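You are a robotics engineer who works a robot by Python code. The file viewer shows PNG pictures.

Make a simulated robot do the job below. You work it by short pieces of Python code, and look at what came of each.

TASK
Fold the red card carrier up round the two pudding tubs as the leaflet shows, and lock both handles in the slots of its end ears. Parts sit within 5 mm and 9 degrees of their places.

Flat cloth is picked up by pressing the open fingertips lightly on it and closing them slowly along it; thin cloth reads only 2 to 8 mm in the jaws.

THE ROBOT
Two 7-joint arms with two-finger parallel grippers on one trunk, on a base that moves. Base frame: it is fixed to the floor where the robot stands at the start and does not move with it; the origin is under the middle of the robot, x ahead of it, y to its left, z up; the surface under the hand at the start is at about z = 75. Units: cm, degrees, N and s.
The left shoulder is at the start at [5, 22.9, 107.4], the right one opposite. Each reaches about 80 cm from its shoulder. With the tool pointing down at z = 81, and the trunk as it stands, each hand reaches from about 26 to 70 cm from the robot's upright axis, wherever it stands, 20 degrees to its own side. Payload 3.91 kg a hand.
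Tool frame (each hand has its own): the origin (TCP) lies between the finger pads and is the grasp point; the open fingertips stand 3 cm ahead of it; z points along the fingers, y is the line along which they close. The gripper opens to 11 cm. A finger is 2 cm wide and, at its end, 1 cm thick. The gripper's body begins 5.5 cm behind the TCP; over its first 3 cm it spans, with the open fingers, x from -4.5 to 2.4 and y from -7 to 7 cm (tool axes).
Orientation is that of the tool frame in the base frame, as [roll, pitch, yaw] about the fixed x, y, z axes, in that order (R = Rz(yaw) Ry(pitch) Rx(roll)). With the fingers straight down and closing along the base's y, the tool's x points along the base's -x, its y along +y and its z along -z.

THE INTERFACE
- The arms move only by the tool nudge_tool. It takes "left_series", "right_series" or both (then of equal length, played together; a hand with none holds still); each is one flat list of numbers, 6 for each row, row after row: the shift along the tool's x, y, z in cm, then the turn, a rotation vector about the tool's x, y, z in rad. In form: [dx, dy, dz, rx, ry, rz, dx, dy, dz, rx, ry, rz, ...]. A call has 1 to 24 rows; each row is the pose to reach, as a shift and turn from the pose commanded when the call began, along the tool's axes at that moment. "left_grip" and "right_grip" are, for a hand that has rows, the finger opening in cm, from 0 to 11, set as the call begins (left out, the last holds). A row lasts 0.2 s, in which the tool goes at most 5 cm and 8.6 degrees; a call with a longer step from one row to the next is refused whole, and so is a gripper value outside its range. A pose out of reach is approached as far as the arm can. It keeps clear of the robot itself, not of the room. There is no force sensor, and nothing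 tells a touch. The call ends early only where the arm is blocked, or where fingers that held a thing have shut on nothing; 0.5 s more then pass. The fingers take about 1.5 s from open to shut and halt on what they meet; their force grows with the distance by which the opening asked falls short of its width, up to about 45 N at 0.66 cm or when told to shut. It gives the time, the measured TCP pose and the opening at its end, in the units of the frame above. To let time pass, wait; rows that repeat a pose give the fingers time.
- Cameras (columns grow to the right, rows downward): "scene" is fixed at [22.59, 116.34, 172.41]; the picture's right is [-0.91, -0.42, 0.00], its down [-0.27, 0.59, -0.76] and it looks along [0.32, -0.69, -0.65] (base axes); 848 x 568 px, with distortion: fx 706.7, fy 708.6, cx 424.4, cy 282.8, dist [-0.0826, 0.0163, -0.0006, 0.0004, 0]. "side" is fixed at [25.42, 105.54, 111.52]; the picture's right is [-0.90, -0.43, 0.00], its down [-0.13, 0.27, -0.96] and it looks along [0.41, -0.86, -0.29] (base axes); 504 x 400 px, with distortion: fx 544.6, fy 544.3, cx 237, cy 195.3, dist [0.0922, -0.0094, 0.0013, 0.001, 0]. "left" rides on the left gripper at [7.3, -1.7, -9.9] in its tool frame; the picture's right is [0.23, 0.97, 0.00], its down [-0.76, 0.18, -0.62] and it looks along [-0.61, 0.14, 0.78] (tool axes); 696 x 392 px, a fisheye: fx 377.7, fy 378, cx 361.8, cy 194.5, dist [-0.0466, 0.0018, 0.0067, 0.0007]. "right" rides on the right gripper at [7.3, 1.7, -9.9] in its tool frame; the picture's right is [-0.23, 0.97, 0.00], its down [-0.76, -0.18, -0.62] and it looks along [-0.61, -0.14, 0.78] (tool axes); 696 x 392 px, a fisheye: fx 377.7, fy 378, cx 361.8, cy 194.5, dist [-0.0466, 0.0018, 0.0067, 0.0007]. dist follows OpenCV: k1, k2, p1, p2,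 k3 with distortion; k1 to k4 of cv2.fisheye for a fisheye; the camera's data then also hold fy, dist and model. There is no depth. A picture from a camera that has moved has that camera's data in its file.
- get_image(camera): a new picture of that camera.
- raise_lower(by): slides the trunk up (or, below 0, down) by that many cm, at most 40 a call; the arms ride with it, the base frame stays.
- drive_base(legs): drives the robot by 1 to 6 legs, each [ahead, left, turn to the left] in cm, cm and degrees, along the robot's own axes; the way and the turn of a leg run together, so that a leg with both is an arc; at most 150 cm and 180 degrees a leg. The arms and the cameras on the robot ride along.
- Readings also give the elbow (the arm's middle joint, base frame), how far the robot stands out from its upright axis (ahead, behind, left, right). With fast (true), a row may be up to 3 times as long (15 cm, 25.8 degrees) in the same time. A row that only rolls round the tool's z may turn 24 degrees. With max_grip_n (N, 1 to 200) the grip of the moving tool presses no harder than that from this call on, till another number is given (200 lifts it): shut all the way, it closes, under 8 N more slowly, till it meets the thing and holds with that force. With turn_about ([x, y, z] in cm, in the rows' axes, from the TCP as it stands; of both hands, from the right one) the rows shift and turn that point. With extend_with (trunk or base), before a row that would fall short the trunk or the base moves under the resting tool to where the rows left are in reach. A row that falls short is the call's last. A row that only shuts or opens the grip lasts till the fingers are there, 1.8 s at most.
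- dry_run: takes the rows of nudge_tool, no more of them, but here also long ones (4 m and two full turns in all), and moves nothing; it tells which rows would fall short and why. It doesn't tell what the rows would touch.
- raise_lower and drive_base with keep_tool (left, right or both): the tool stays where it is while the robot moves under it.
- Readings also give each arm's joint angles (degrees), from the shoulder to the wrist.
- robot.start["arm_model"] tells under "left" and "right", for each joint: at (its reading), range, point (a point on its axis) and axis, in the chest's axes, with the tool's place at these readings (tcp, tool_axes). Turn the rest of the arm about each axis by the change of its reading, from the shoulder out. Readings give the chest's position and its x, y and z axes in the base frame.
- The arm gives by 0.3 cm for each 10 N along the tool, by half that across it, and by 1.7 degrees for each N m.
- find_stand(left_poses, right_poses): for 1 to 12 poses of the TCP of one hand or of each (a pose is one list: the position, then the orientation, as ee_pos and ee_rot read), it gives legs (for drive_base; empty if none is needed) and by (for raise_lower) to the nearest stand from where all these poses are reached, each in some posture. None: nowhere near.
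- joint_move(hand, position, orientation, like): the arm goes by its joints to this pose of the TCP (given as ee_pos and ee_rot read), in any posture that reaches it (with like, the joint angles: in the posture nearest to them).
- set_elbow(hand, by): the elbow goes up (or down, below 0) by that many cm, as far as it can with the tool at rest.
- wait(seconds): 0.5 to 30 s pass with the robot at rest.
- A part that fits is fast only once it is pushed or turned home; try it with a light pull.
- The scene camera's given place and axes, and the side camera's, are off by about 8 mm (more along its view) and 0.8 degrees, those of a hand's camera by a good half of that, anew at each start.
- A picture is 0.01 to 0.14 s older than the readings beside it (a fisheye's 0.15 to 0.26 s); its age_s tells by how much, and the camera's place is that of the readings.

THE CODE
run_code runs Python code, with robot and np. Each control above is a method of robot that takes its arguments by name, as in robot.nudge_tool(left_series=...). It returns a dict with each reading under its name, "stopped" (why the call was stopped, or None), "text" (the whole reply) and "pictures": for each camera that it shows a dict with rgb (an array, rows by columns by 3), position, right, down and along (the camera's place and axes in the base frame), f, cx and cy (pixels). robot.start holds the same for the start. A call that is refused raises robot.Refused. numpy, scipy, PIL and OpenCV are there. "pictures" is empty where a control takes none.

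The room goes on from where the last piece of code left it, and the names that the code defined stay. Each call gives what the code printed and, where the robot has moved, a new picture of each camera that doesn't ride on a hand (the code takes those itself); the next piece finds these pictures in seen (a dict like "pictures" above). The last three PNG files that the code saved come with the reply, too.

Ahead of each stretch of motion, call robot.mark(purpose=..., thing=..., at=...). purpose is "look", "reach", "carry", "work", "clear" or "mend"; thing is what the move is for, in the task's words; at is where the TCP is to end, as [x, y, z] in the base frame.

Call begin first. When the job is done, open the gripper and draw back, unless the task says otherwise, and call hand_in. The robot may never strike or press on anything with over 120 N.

Request:
begin()

```text
The code runs in /workdir/runs/start0.
clock: 0.0
left_ee_pos: [36.26, 20.25, 108.88]
left_ee_rot: [180.0, 0.0, -180.0]
left_width: 10.98
left_joint angles: [106.8, 48.9, -69.8, 111.9, 114.5, -115.2, 70.5]
left_elbow: [25.5, 45.27, 114.25]
right_ee_pos: [50.52, -6.27, 106.28]
right_ee_rot: [-179.9, 0.0, -180.0]
right_width: 11.0
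right_joint angles: [101.9, 15.4, -74.3, 72.4, -84.3, 111.3, -120.4]
right_elbow: [34.8, -29.18, 114.17]
trunk travel left (down, up): [-29.4, 20.9]
robot x, y, heading: [-0.17, 0.21, 0.1]
stands out: [55.1, 29.5, 51.8, 36.3]
chest position: [0.03, -0.07, 107.34]
chest axes: [[1.0, 0.0, 0.0], [0.0, 1.0, 0.0], [0.0, 0.0, 1.0]]
at 0 s; pictures: scene, side
```

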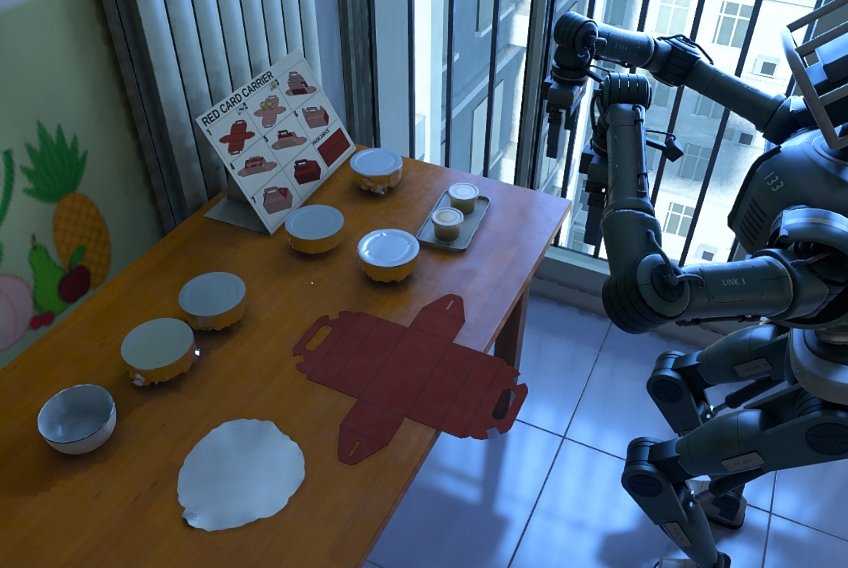

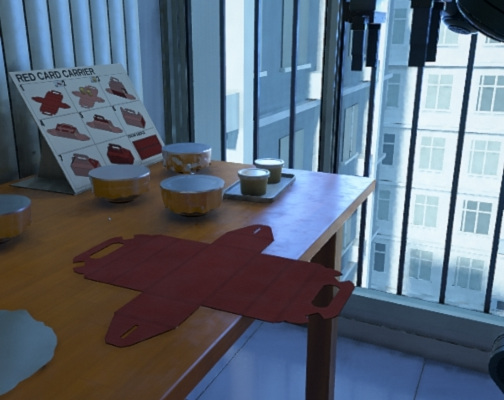

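```python
from PIL import Image
import cv2, os
print(os.getcwd())
print(robot.start.keys())
P={}
for c in ['scene','side','left','right']:
    r=robot.get_image(camera=c)
    P[c]=r['pictures'][c]
    print(c,{k:v for k,v in P[c].items() if k!='rgb'})
    Image.fromarray(P[c]['rgb']).save(f'{c}0.png')
def crop(img,box,s,name):
    im=Image.fromarray(img).crop(box); im=im.resize((int(im.width*s),int(im.height*s)),Image.BICUBIC); im.save(name)
crop(P['scene']['rgb'],(185,40,365,240),5,'a.png')
print(robot.start['arm_model'])
```

```text
/workdir/runs/start0
dict_keys(['stopped', 'text', 'clock', 'left_ee_pos', 'left_ee_rot', 'left_width', 'left_joint angles', 'left_elbow', 'right_ee_pos', 'right_ee_rot', 'right_width', 'right_joint angles', 'right_elbow', 'trunk travel left (down, up)', 'robot x, y, heading', 'stands out', 'chest position', 'chest axes', 'pictures', 'arm_model'])
scene {'position': array([ 22.59, 116.34, 172.41]), 'right': array([-0.9082, -0.4186,  0.    ]), 'down': array([-0.2702,  0.5861, -0.7638]), 'along': array([ 0.3198, -0.6937, -0.6454]), 'f': 706.7, 'cx': 424.4, 'cy': 282.8, 'fy': 708.6, 'dist': array([-0.0826,  0.0163, -0.0006,  0.0004,  0.    ]), 'model': 'radial', 'age_s': 0.093}
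side {'position': array([ 25.42, 105.54, 111.52]), 'right': array([-0.9027, -0.4303,  0.    ]), 'down': array([-0.1264,  0.2651, -0.9559]), 'along': array([ 0.4114, -0.8629, -0.2936]), 'f': 544.6, 'cx': 237.0, 'cy': 195.3, 'fy': 544.3, 'dist': array([ 0.0922, -0.0094,  0.0013,  0.001 ,  0.    ]), 'model': 'radial', 'age_s': 0.065}
left {'position': array([ 28.98,  18.62, 118.82]), 'right': array([-2.276e-01,  9.738e-01, -5.000e-04]), 'down': array([0.7617, 0.1784, 0.6229]), 'along': array([ 0.6066,  0.1414, -0.7824]), 'f': 377.7, 'cx': 361.8, 'cy': 194.5, 'fy': 378.0, 'dist': array([-0.0466,  0.0018,  0.0067,  0.0007]), 'model': 'fisheye', 'age_s': 0.23}
right {'position': array([ 43.04,  -4.46, 116.19]), 'right': array([2.280e-01, 9.736e-01, 7.000e-04]), 'down': array([ 0.7613, -0.1787,  0.6234]), 'along': array([ 0.607 , -0.1416, -0.782 ]), 'f': 377.7, 'cx': 361.8, 'cy': 194.5, 'fy': 378.0, 'dist': array([-0.0466,  0.0018,  0.0067,  0.0007]), 'model': 'fisheye', 'age_s': 0.191}
{'left': {'at': [106.77, 48.94, -69.83, 111.85, 114.48, -115.17, 70.5], 'range': [[-66.0, 170.0], [-23.0, 147.0], [-147.0, 147.0], [2.0, 144.0], [-164.0, 164.0], [-115.0, 115.0], [-172.0, 172.0]], 'point': [[5.0, 16.46, 0.0], [5.0, 22.9, 0.0], [10.85, 29.91, 1.76], [25.65, 45.04, 6.94], [30.15, 37.79, 11.78], [36.33, 20.39, 20.46], [36.33, 20.39, 14.96]], 'axis': [[0.0, -1.0, 0.0], [-0.2885, 0.0, 0.9575], [-0.6289, -0.754, -0.1895], [0.5198, -0.2265, -0.8237], [-0.3025, 0.8529, -0.4254], [-0.9425, -0.3342, 0.0002], [0.0001, 0.0002, 1.0]], 'slides': [False, False, False, False, False, False, False], 'tcp': [36.32, 20.39, 1.46], 'tool_axes': [[-1.0, -0.0004, 0.0001], [-0.0004, 1.0, -0.0002], [-0.0001, -0.0002, -1.0]]}, 'right': {'at': [101.87, 15.39, -74.26, 72.36, -84.29, 111.29, -120.36], 'range':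 [[-66.0, 170.0], [-23.0, 147.0], [-147.0, 147.0], [2.0, 144.0], [-164.0, 164.0], [-115.0, 115.0], [-172.0, 172.0]], 'point': [[5.0, -16.46, 0.0], [5.0, -22.9, 0.0], [13.77, -25.37, 1.84], [34.64, -29.27, 6.79], [40.84, -22.62, 10.46], [50.45, -6.22, 17.87], [50.45, -6.22, 12.37]], 'axis': [[0.0, -1.0, 0.0], [0.2057, 0.0, -0.9786], [0.9435, -0.2654, 0.1984], [-0.2685, -0.2616, 0.9271], [0.471, 0.8039, 0.3633], [-0.8628, 0.5055, 0.0001], [0.0001, 0.0003, -1.0]], 'slides': [False, False, False, False, False, False, False], 'tcp': [50.45, -6.22, -1.13], 'tool_axes': [[-1.0, 0.0, -0.0001], [0.0, 1.0, 0.0003], [0.0001, 0.0003, -1.0]]}}
at 0 s; pictures: left0.png, right0.png, a.png
```

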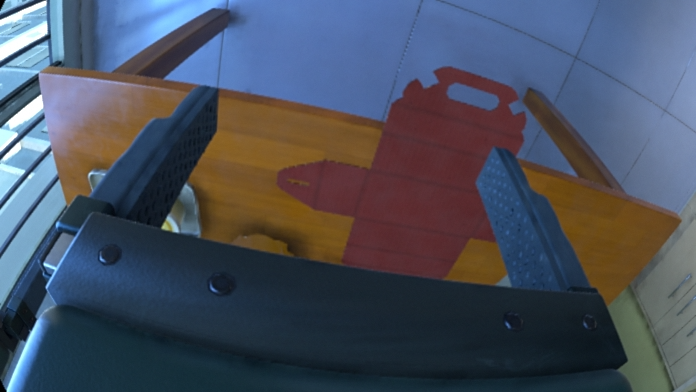

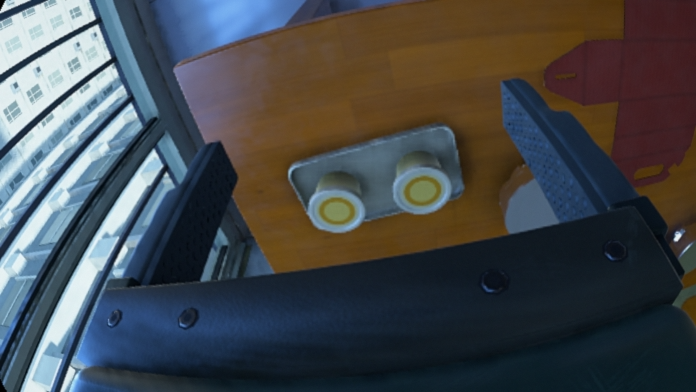

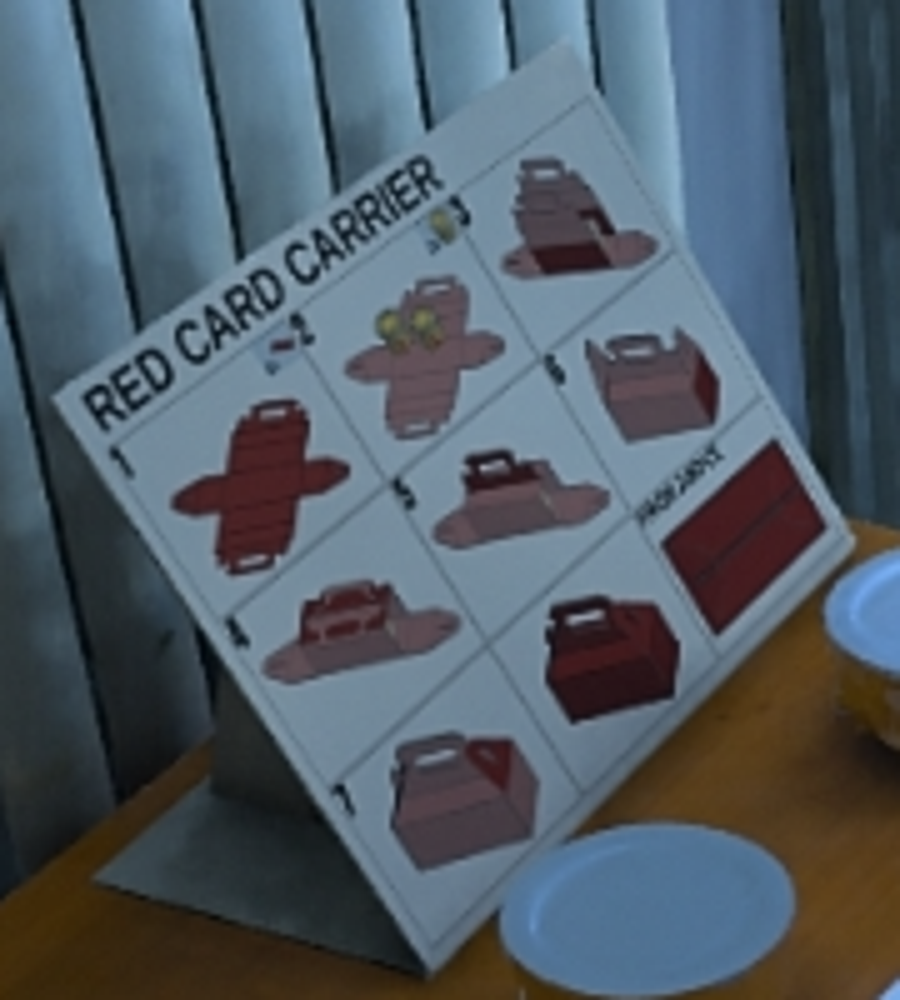

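```python
from scipy.spatial.transform import Rotation as Rot
def avg(c,n=8):
    ps=[robot.get_image(camera=c)['pictures'][c] for i in range(n)]
    p=dict(ps[-1]); p['rgb']=np.mean([q['rgb'].astype(float) for q in ps],0).round().astype(np.uint8); return p
def KK(p): return np.array([[p['f'],0,p['cx']],[0,p['fy'],p['cy']],[0,0,1.]])
def RR(p): return np.array([p['right'],p['down'],p['along']],float)
def proj(p,X):
    X=np.asarray(X,float).reshape(-1,3); c=(X-p['position'])@RR(p).T
    d=p['dist']
    if p['model']=='fisheye':
        r=np.hypot(c[:,0],c[:,1])+1e-12; th=np.arctan2(r,c[:,2])
        td=th*(1+d[0]*th**2+d[1]*th**4+d[2]*th**6+d[3]*th**8)
        x=c[:,0]/r*td;y=c[:,1]/r*td
    else:
        a=c[:,0]/c[:,2];b=c[:,1]/c[:,2];r2=a*a+b*b;k=1+d[0]*r2+d[1]*r2**2+d[4]*r2**3
        x=a*k+2*d[2]*a*b+d[3]*(r2+2*a*a);y=b*k+d[2]*(r2+2*b*b)+2*d[3]*a*b
    return np.c_[x*p['f']+p['cx'],y*p['fy']+p['cy']]
def ray(p,uv):
    uv=np.asarray(uv,float).reshape(-1,1,2)
    if p['model']=='fisheye': n=cv2.fisheye.undistortPoints(uv,KK(p),np.array(p['dist'],float))
    else: n=cv2.undistortPoints(uv,KK(p),np.array(p['dist'],float))
    n=n.reshape(-1,2); d=np.c_[n,np.ones(len(n))]@RR(p); return d/np.linalg.norm(d,axis=1)[:,None]
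def onz(p,uv,z):
    d=ray(p,uv); return p['position']+d*((z-p['position'][2])/d[:,2])[:,None]
def tri(obs):
    A=np.zeros((3,3));b=np.zeros(3)
    for p,uv in obs:
        d=ray(p,uv)[0];M=np.eye(3)-np.outer(d,d);A+=M;b+=M@p['position']
    X=np.linalg.solve(A,b); return X,[np.round(proj(p,X)[0]-uv,1) for p,uv in obs]
def ortho(p,z,x0,x1,y0,y1,s=15,gain=1.6,grid=5):
    # picture: up = +x, left=+y
    xs=np.arange(x1,x0,-1/s); ys=np.arange(y1,y0,-1/s)
    Y,X=np.meshgrid(ys,xs); uv=proj(p,np.c_[X.ravel(),Y.ravel(),np.full(X.size,z)]).astype(np.float32)
    im=cv2.remap(p['rgb'],uv[:,0].reshape(X.shape),uv[:,1].reshape(X.shape),cv2.INTER_CUBIC)
    im=np.clip(im.astype(float)*gain,0,255).astype(np.uint8)
    if grid:
        for x in np.arange(np.ceil(x0/grid)*grid,x1,grid):
            r=int(round((x1-x)*s)); cv2.line(im,(0,r),(12,r),(255,255,255),1); cv2.putText(im,f'{x:g}',(14,r+4),0,0.45,(255,255,255),1)
            for y in np.arange(np.ceil(y0/grid)*grid,y1,grid):
                c=int(round((y1-y)*s)); cv2.drawMarker(im,(c,r),(0,255,255),cv2.MARKER_CROSS,5,1)
        for y in np.arange(np.ceil(y0/grid)*grid,y1,grid):
            c=int(round((y1-y)*s)); cv2.putText(im,f'{y:g}',(c-8,14),0,0.45,(255,255,255),1)
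    return im
def save(im,n): Image.fromarray(im).save(n)
P0={c:avg(c,12) for c in ['scene','side','left','right']}
src=np.float32([[185+52/5,40+395/5],[185+565/5,40+40/5],[185+855/5,40+540/5],[185+428/5,40+975/5]])-0.4
H=cv2.getPerspectiveTransform(src,np.float32([[0,0],[1300,0],[1300,1100],[0,1100]]))
im=cv2.warpPerspective(P0['scene']['rgb'],H,(1300,1100),flags=cv2.INTER_LANCZOS4)
save(np.clip(im*1.9,0,255).astype(np.uint8),'a.png')
save(ortho(P0['scene'],75,22,82,5,60,s=18,gain=2.2),'b.png')
save(ortho(P0['left'],75,22,82,5,60,s=18),'c.png')
```

```text
at 0 s; pictures: a.png, b.png, c.png
```

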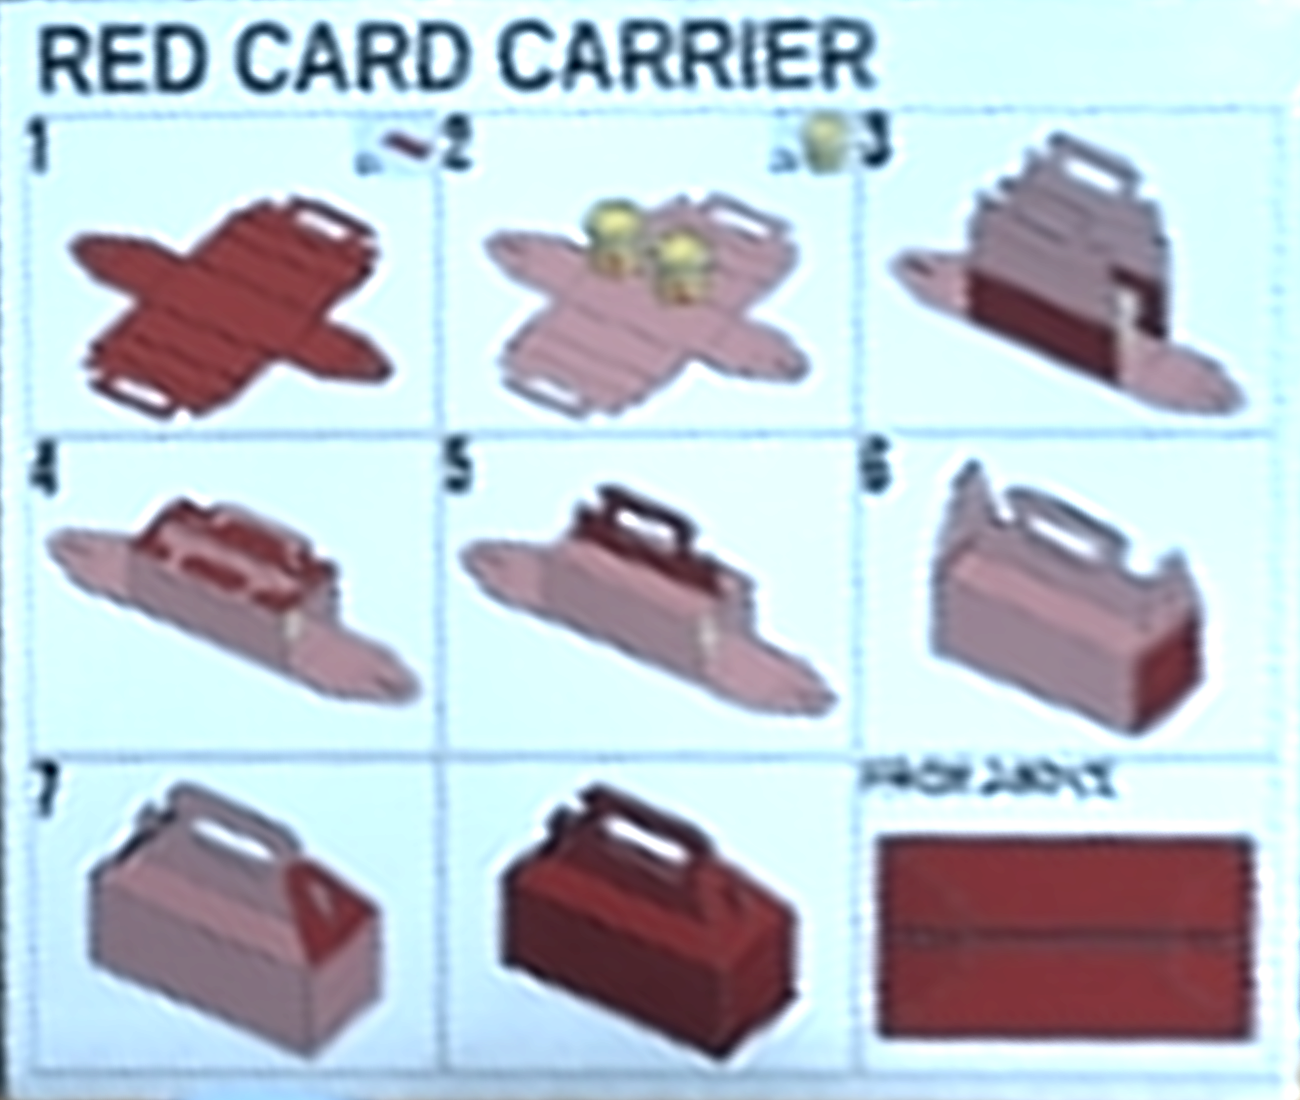

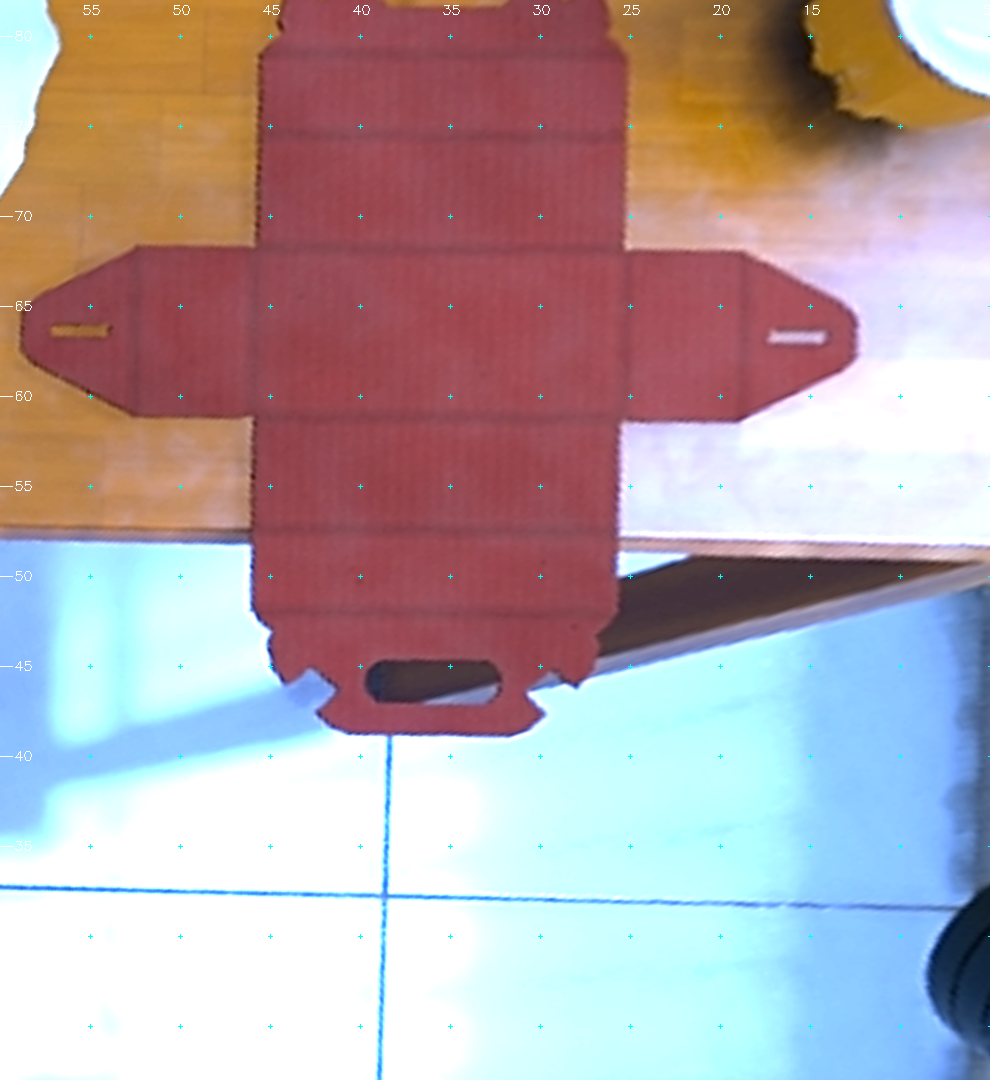

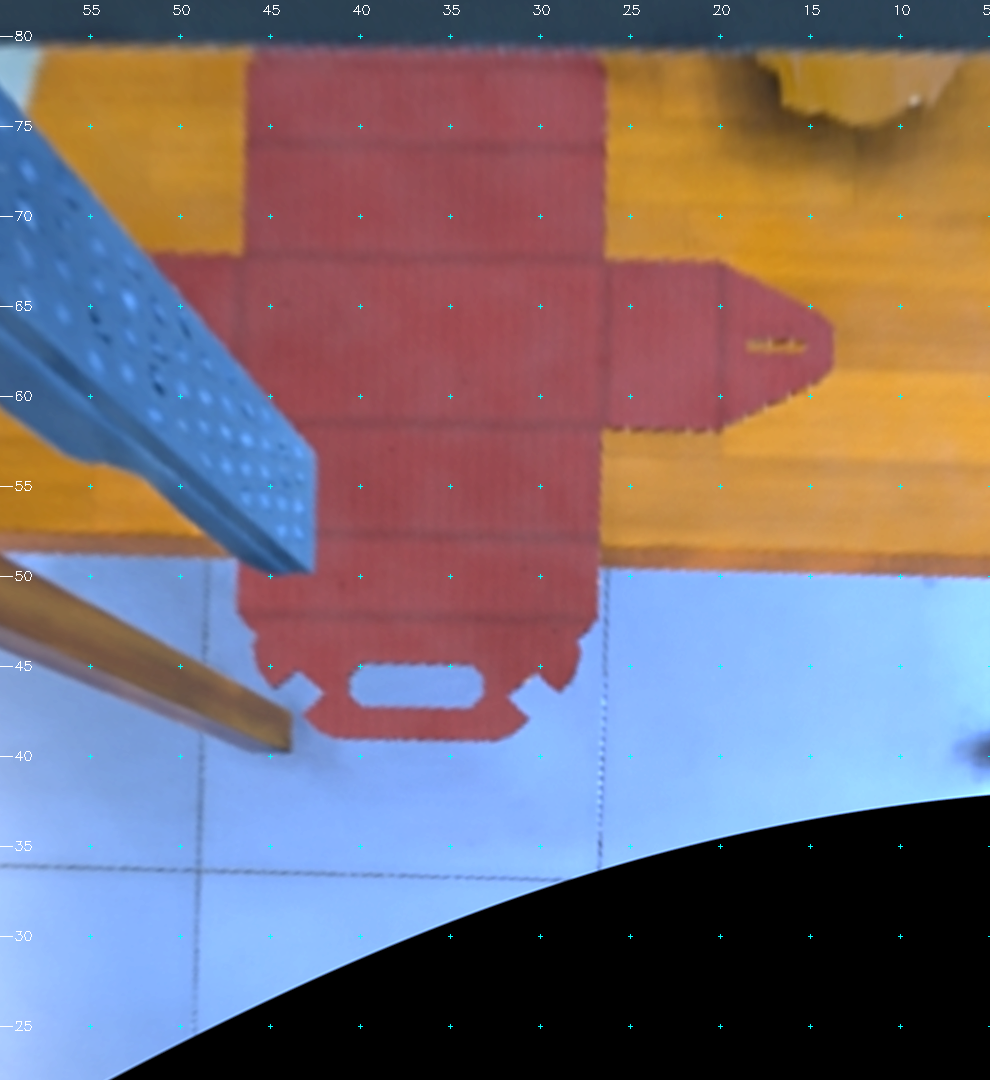

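```python
save(ortho(P0['scene'],75,38,90,8,63,s=24,gain=2.0),'a.png')
save(ortho(P0['scene'],75,30,125,-45,95,s=9,gain=1.6,grid=10),'b.png')
im=np.clip(P0['side']['rgb']*1.9,0,255).astype(np.uint8)
crop(im,(60,140,380,360),4,'c.png')
```

```text
at 0 s; pictures: a.png, b.png, c.png
```

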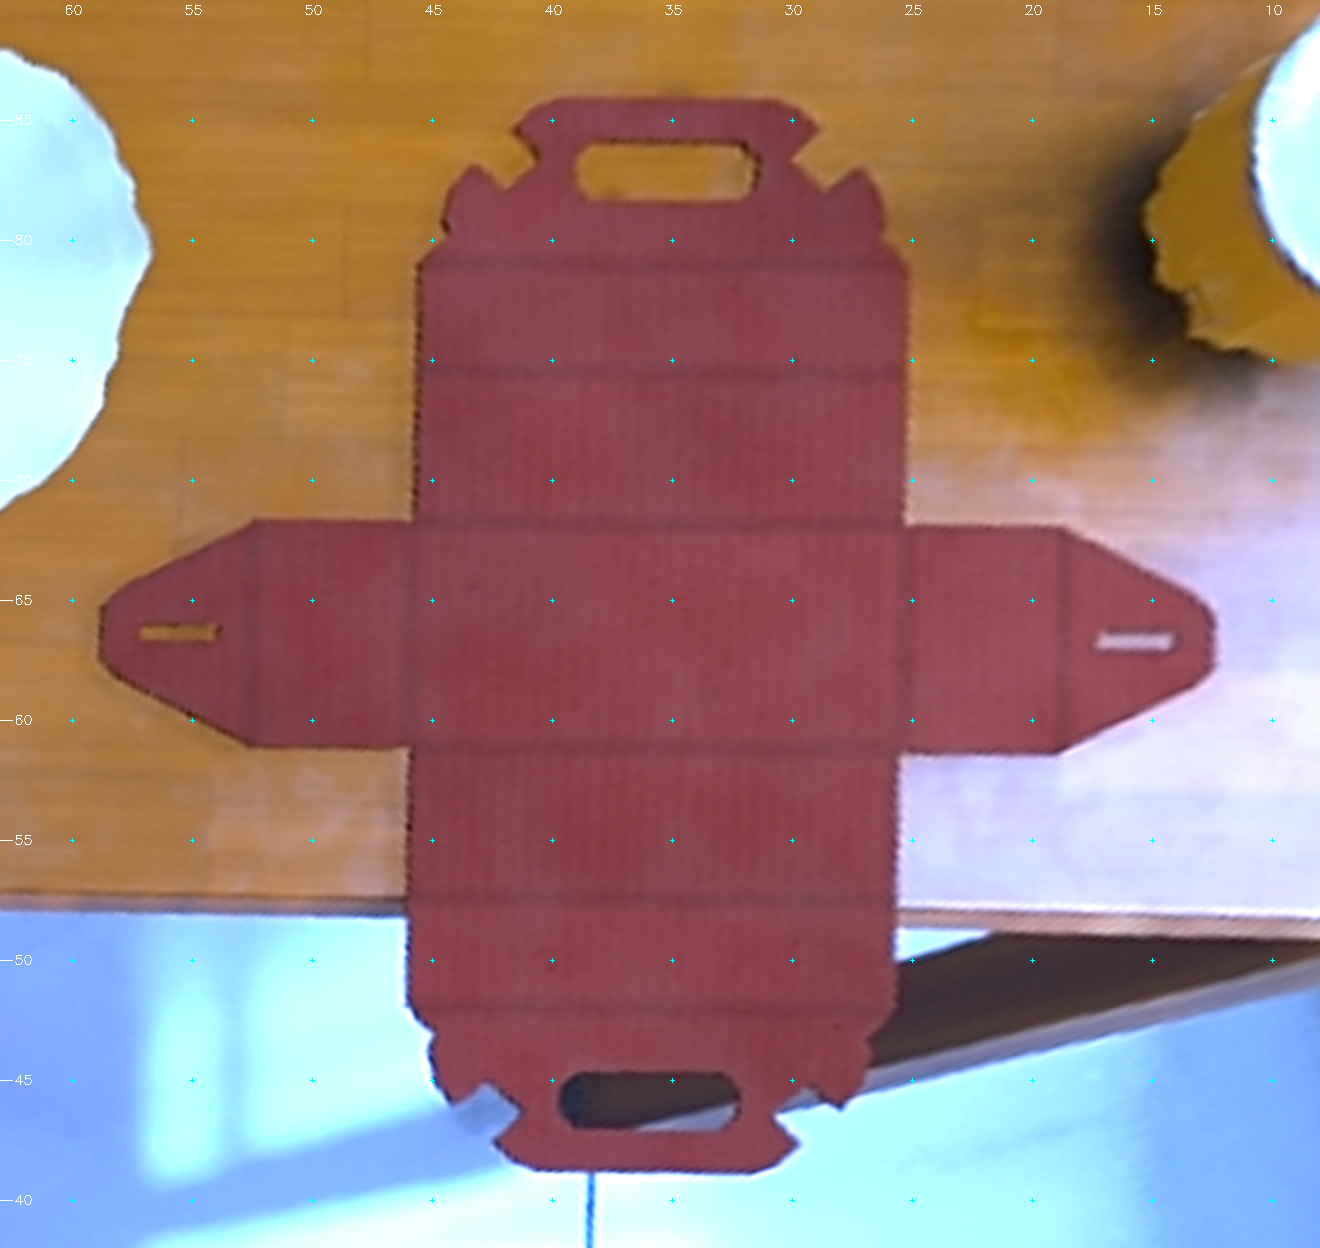

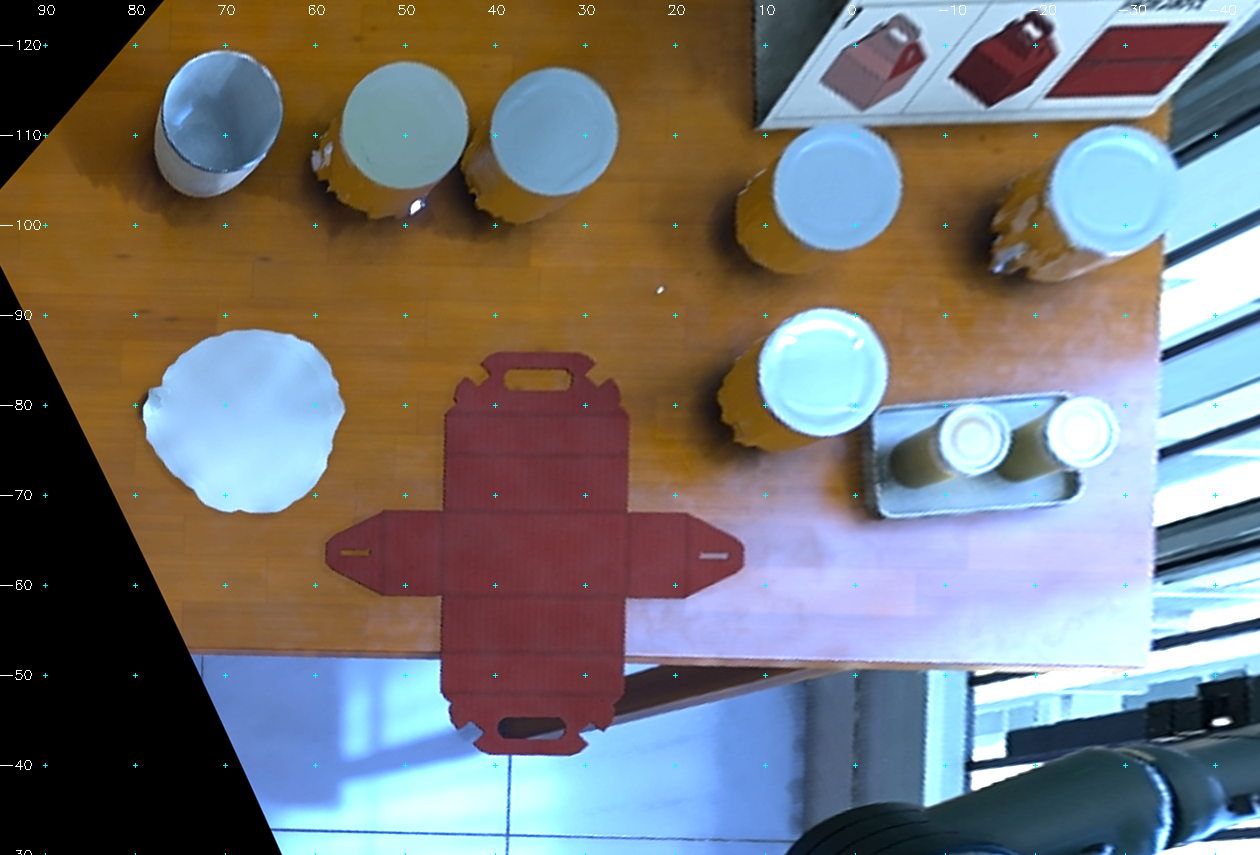

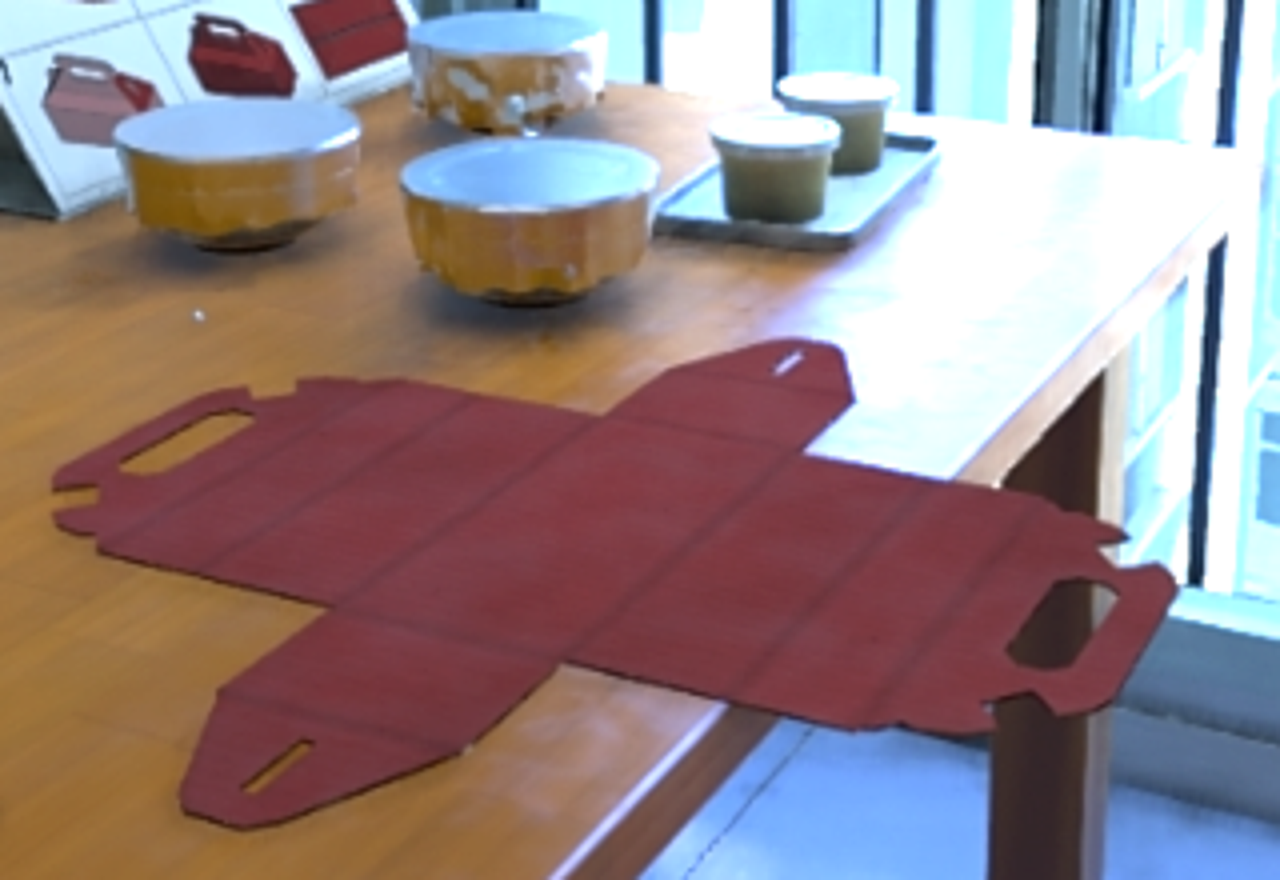

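```python
def gam(im,g=0.55): return (255*(im/255.)**g).astype(np.uint8)
a=Image.fromarray(gam(P0['left']['rgb'])).crop((440,130,620,310)).resize((720,720),Image.BICUBIC)
b=Image.fromarray(gam(P0['left']['rgb'])).crop((60,70,240,250)).resize((720,720),Image.BICUBIC)
save(np.hstack([np.array(b),np.array(a)]),'a.png')
a=Image.fromarray(gam(P0['side']['rgb'])).crop((330,0,470,100)).resize((980,700),Image.BICUBIC)
b=Image.fromarray(gam(P0['scene']['rgb'])).crop((520,0,720,280)).resize((500,700),Image.BICUBIC)
save(np.hstack([np.array(a),np.array(b)]),'b.png')
S=avg('scene',40)
im=cv2.warpPerspective(S['rgb'],np.diag([2,2,1.])@H,(2600,2200),flags=cv2.INTER_CUBIC)
save(np.clip(im[200:900,850:1750]*1.6,0,255).astype(np.uint8),'c.png')
```

```text
at 0 s; pictures: a.png, b.png, c.png
```

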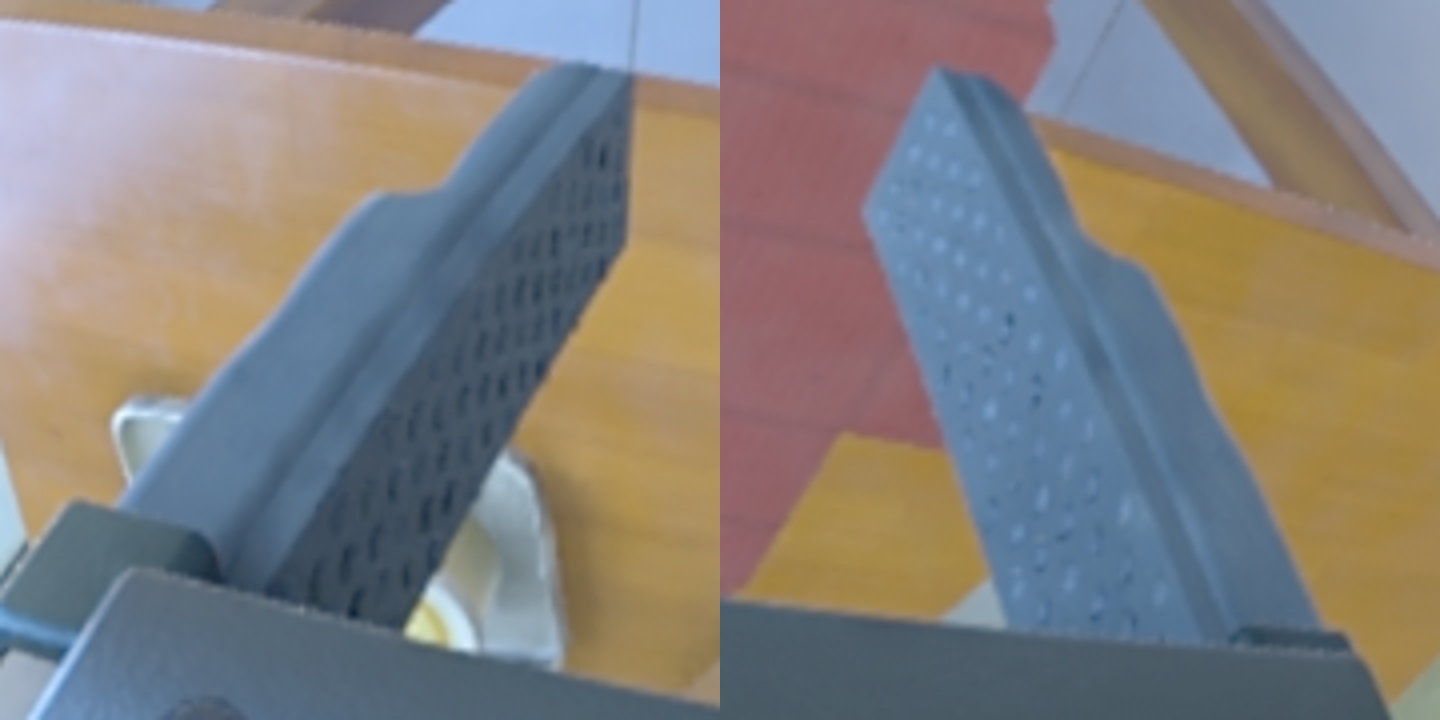

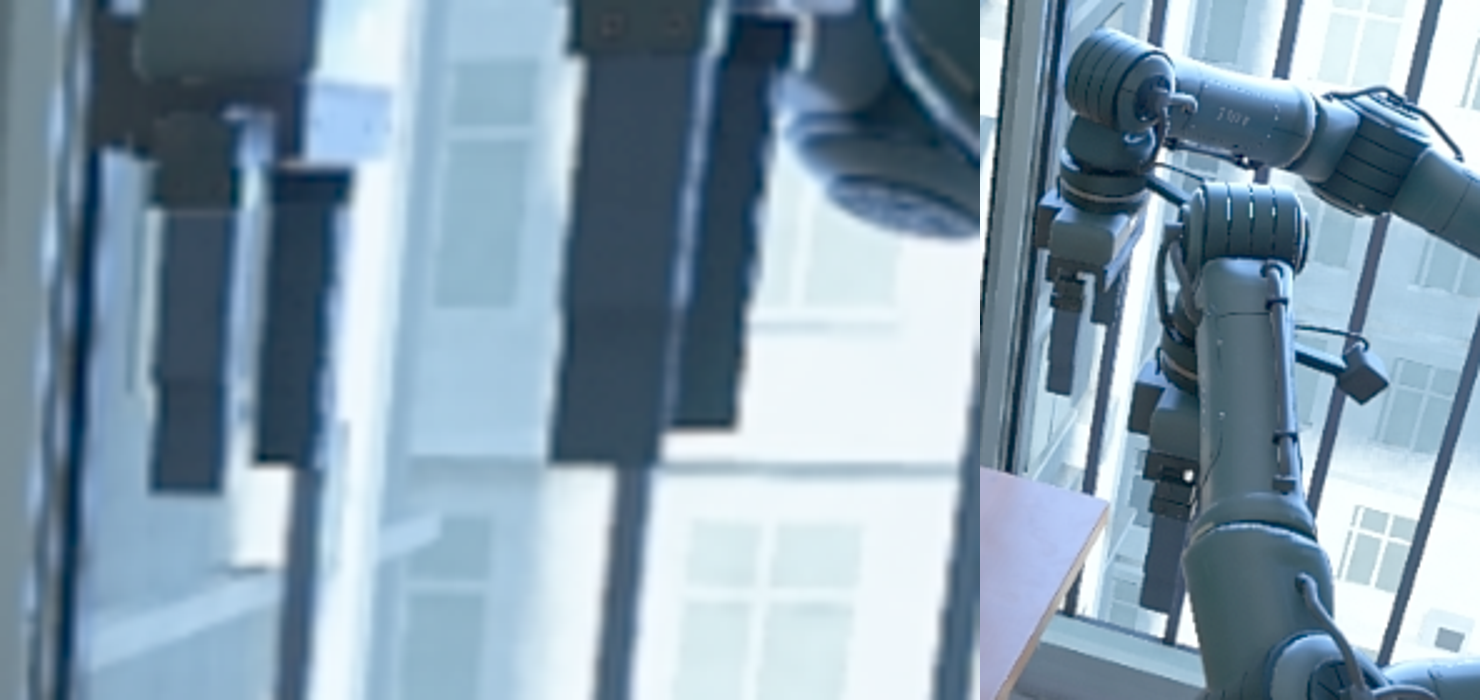

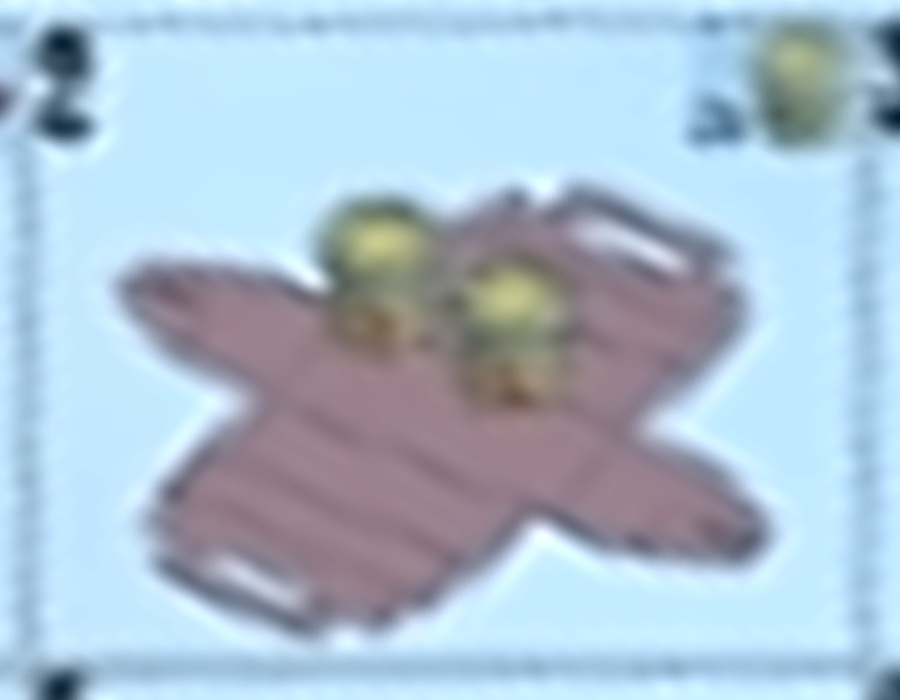

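```python
def Reul(e): return Rot.from_euler('xyz',e,degrees=True).as_matrix()
st=robot.start
def pose(r,h): return np.array(r[h+'_ee_pos'],float),Reul(r[h+'_ee_rot'])
r=robot.get_image(camera='left'); print(r.keys()); print(r['text'])
for h in ['left','right']:
    t,R=pose(st,h)
    pts=np.array([[sx,sy*5.5,3] for sy in (1,-1) for sx in (1,-1)])
    print(h,proj(P0[h],pts@R.T+t).round(1), R.T@(P0[h]['position']-t), (RR(P0[h])@R).round(4))
    print('side',proj(P0['side'],pts@R.T+t).round(1))
a=Image.fromarray(gam(P0['right']['rgb'])).crop((470,60,590,180)).resize((720,720),Image.BICUBIC)
b=Image.fromarray(gam(P0['right']['rgb'])).crop((150,120,270,240)).resize((720,720),Image.BICUBIC)
save(np.hstack([np.array(b),np.array(a)]),'a.png')
crop(gam(P0['right']['rgb'],0.7),(270,110,490,250),6,'b.png')
save(ortho(P0['right'],75,45,95,-36,40,s=16,gain=1.6),'c.png')
```

```text
dict_keys(['stopped', 'text', 'taken', 'pictures'])
taken
left [[493.9 146.5]
 [476.  183.6]
 [226.8  91.3]
 [224.6 135.1]] [ 7.28 -1.63 -9.94] [[ 2.276e-01  9.738e-01  5.000e-04]
 [-7.617e-01  1.784e-01 -6.229e-01]
 [-6.066e-01  1.414e-01  7.824e-01]]
side [[425.9  69.4]
 [410.3  69.1]
 [436.   64.2]
 [422.   64.1]]
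right [[492.8  96.5]
 [495.2 139.8]
 [227.6 151.7]
 [245.5 188.3]] [ 7.48        1.79270104 -9.91314395] [[-0.228   0.9736 -0.0024]
 [-0.7613 -0.1798 -0.6231]
 [-0.607  -0.1402  0.7822]]
side [[363.8  72.1]
 [353.2  71.9]
 [376.3  68.1]
 [366.5  67.9]]
at 0 s; pictures: a.png, b.png, c.png
```

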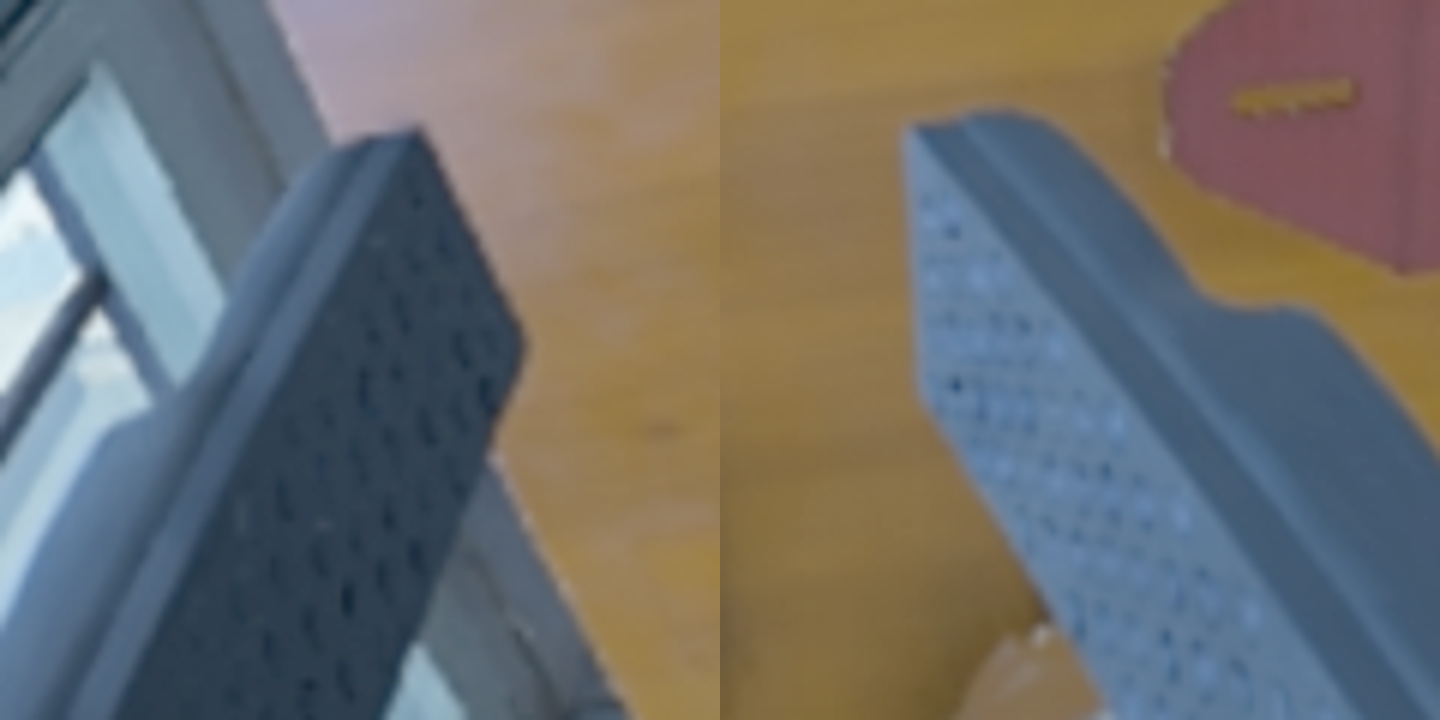

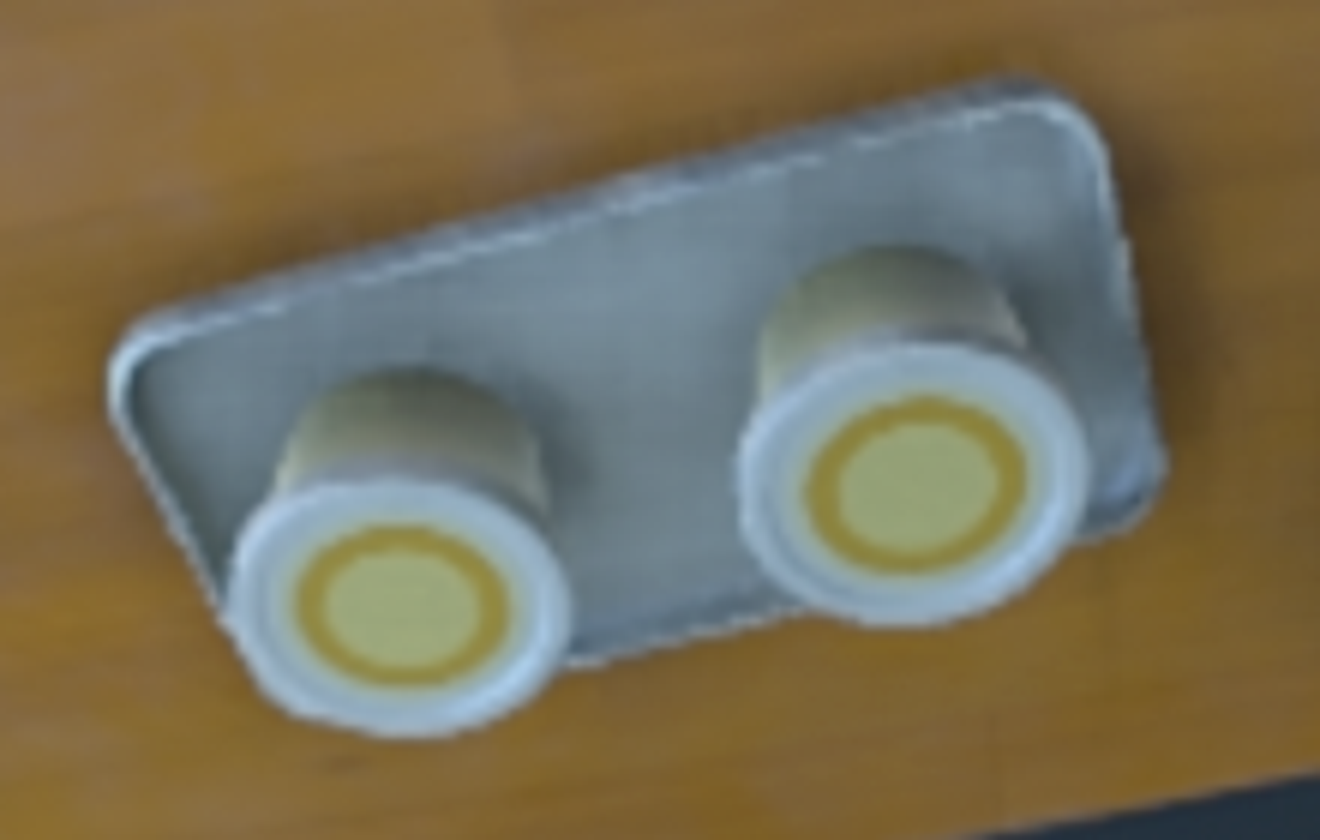

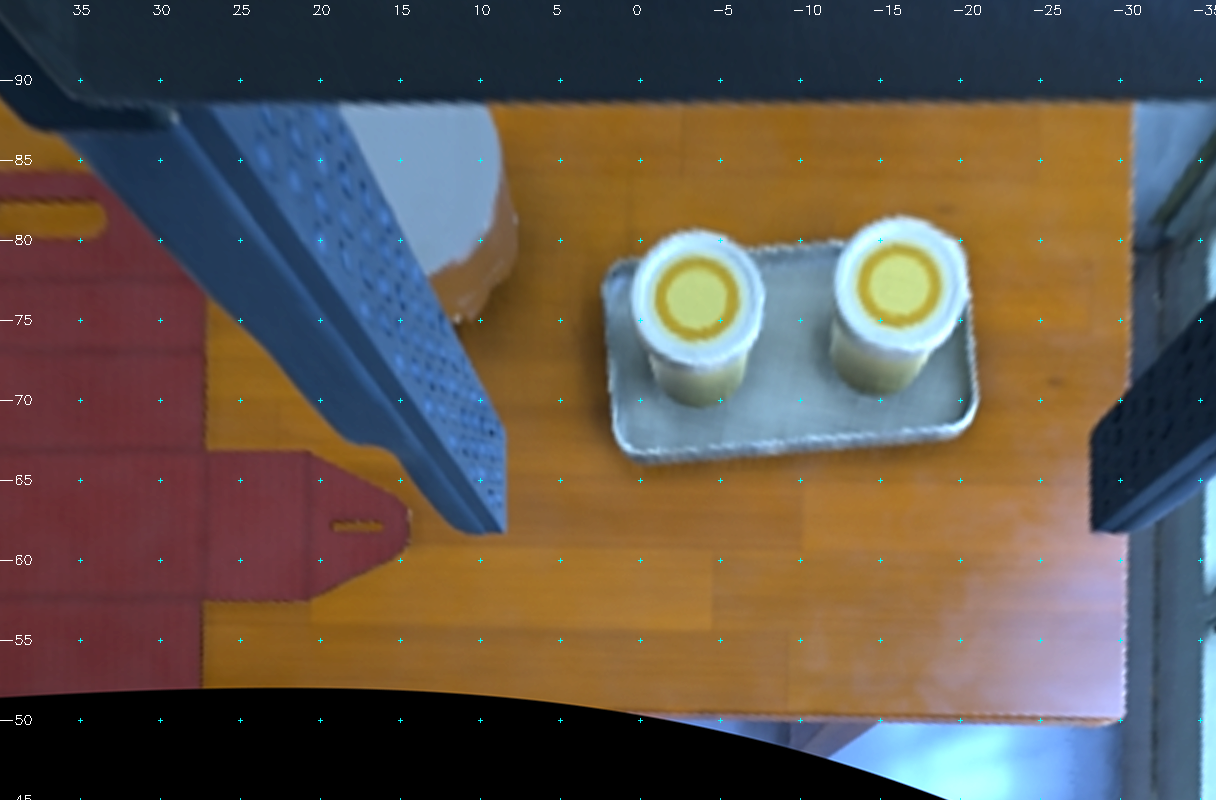

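```python
from scipy.optimize import least_squares
from scipy.ndimage import map_coordinates
CAL={c:np.zeros(6) for c in P0}
def cor(p,c,v=None):
    v=CAL[c] if v is None else v
    q=dict(p); R=RR(p); q['position']=p['position']+v[:3]@R
    R2=Rot.from_rotvec(np.radians(v[3:])).as_matrix().T@R
    q['right'],q['down'],q['along']=R2; return q
# blank model: u along base x, v along base y ; g=[half width of side flaps, half width of end flaps, handle top, ear tip, ear crease, hole lo, hole hi]
G0=np.array([10.15,4.7,22.3,23.15,16.8,18.1,20.5,1.95])
def segs(g):
    S=[]
    for su in (1,-1):
        for sv in (1,-1):
            S.append(((su*5.5,sv*g[0]),(su*14.8,sv*g[0]),6))
            S.append(((su*g[1],sv*11),(su*g[1],sv*16.2),4))
            a=np.array([su*g[1],sv*g[4]]);b=np.array([su*g[7],sv*22.3])
            S.append((a+0.15*(b-a),a+0.85*(b-a),4))
        S.append(((su*g[2],-3.8),(su*g[2],3.8),5))
        S.append(((su*g[5],-2.2),(su*g[5],2.2),3))
        S.append(((su*g[6],-2.2),(su*g[6],2.2),3))
        S.append(((-0.6,su*g[3]),(0.6,su*g[3]),2))
    pts=[];tan=[]
    for a,b,n in S:
        a=np.array(a);b=np.array(b)
        for t in np.linspace(0,1,n): pts.append(a+t*(b-a)); tan.append((b-a)/np.linalg.norm(b-a))
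    return np.array(pts),np.array(tan)
def b2w(B,uv):
    uv=np.asarray(uv,float).reshape(-1,np.shape(uv)[-1]); c,s=np.cos(np.radians(B[3])),np.sin(np.radians(B[3]))
    return np.c_[B[0]+c*uv[:,0]-s*uv[:,1],B[1]+s*uv[:,0]+c*uv[:,1],B[2]+(uv[:,2] if uv.shape[1]>2 else np.zeros(len(uv)))]
def samp(img,uv): return np.stack([map_coordinates(img[...,k].astype(float),[uv[:,1],uv[:,0]],order=1,mode='nearest') for k in range(3)],1)
def isred(c): return c[0]>1.45*c[1] and c[2]>0.85*c[1] and c[0]>1.2*c[2]
def isfinger(c): return c[2]>c[0] and c.sum()<300
def edges(p,B,g,w=5):
    pts,tan=segs(g); a=proj(p,b2w(B,pts)); b=proj(p,b2w(B,pts+0.1*tan)); out=[]
    Hh,W=p['rgb'].shape[:2]
    for i in range(len(a)):
        if not(8<a[i,0]<W-8 and 8<a[i,1]<Hh-8): continue
        t=b[i]-a[i];t/=np.linalg.norm(t);n=np.array([-t[1],t[0]]);s=np.arange(-w-2.5,w+2.51,0.25)
        pr=np.mean([samp(p['rgb'],a[i]+s[:,None]*n+k*t) for k in (-1.5,-.5,.5,1.5)],0)
        L=pr@[.3,.59,.11]; d=np.abs(L[4:]-L[:-4]); k=8+np.argmax(d[8:-8]); c0,c1=pr[k+2-10],pr[k+2+10]
        if isred(pr[0])==isred(pr[-1]) and isred(c0)==isred(c1): continue
        if isfinger(pr[0]) or isfinger(pr[-1]) or d[k]<3: continue
        ww=np.clip(d[k-4:k+5]-0.4*d[k],0,None); s0=(s[k-2:k+7]*ww).sum()/ww.sum()
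        out.append((i,a[i]+s0*n,n))
    return out
def fitB(p,B,g,ws=(8,4,2)):
    B=np.array(B,float)
    for w in ws:
        E=edges(p,B,g,w); I=[e[0] for e in E];U=np.array([e[1] for e in E]);N=np.array([e[2] for e in E]);pts=segs(g)[0][I]
        f=lambda x: np.r_[((proj(p,b2w(x,pts))-U)*N).sum(1),(x[2]-B[2])*1.0]
        o=least_squares(f,B,loss='soft_l1',f_scale=0.5);B=o.x
    return B,(I,U,N),np.median(np.abs(o.fun))
init={'scene':[63.5,35.6,75.1,-0.9],'left':[63.0,36.6,75.1,-0.9],'right':[62.2,37.4,75.1,-0.5]}
c4=onz(P0['side'],np.array([[605,413],[805,453],[562,662],[330,605]])/4+[60,140],75.1);print(c4)
init['side']=[*c4.mean(0),-0.9]
OBS=[]
for c in P0:
    B,E,m=fitB(P0[c],init[c],G0); print(c,B.round(2),len(E[0]),m); OBS.append((c,P0[c],E))
crop(gam(P0['scene']['rgb'],0.8),(410,170,590,260),7,'a.png')
crop(gam(P0['side']['rgb'],0.8),(215,145,395,215),7,'b.png')
```

```text
[[68.12827928 26.54549873 75.1       ]
 [58.39812269 26.85160155 75.1       ]
 [58.84330119 47.05626089 75.1       ]
 [68.47334645 46.91714165 75.1       ]]
scene [63.28 36.08 75.48 -0.51] 80 0.2799364044343503
side [63.61 36.86 75.07 -0.09] 72 0.20510111277140508
left [63.32 36.73 74.62 -0.99] 52 0.22860510968953576
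right [62.51 37.79 74.48 -0.55] 35 0.1639201855035639
at 0 s; pictures: a.png, b.png
```

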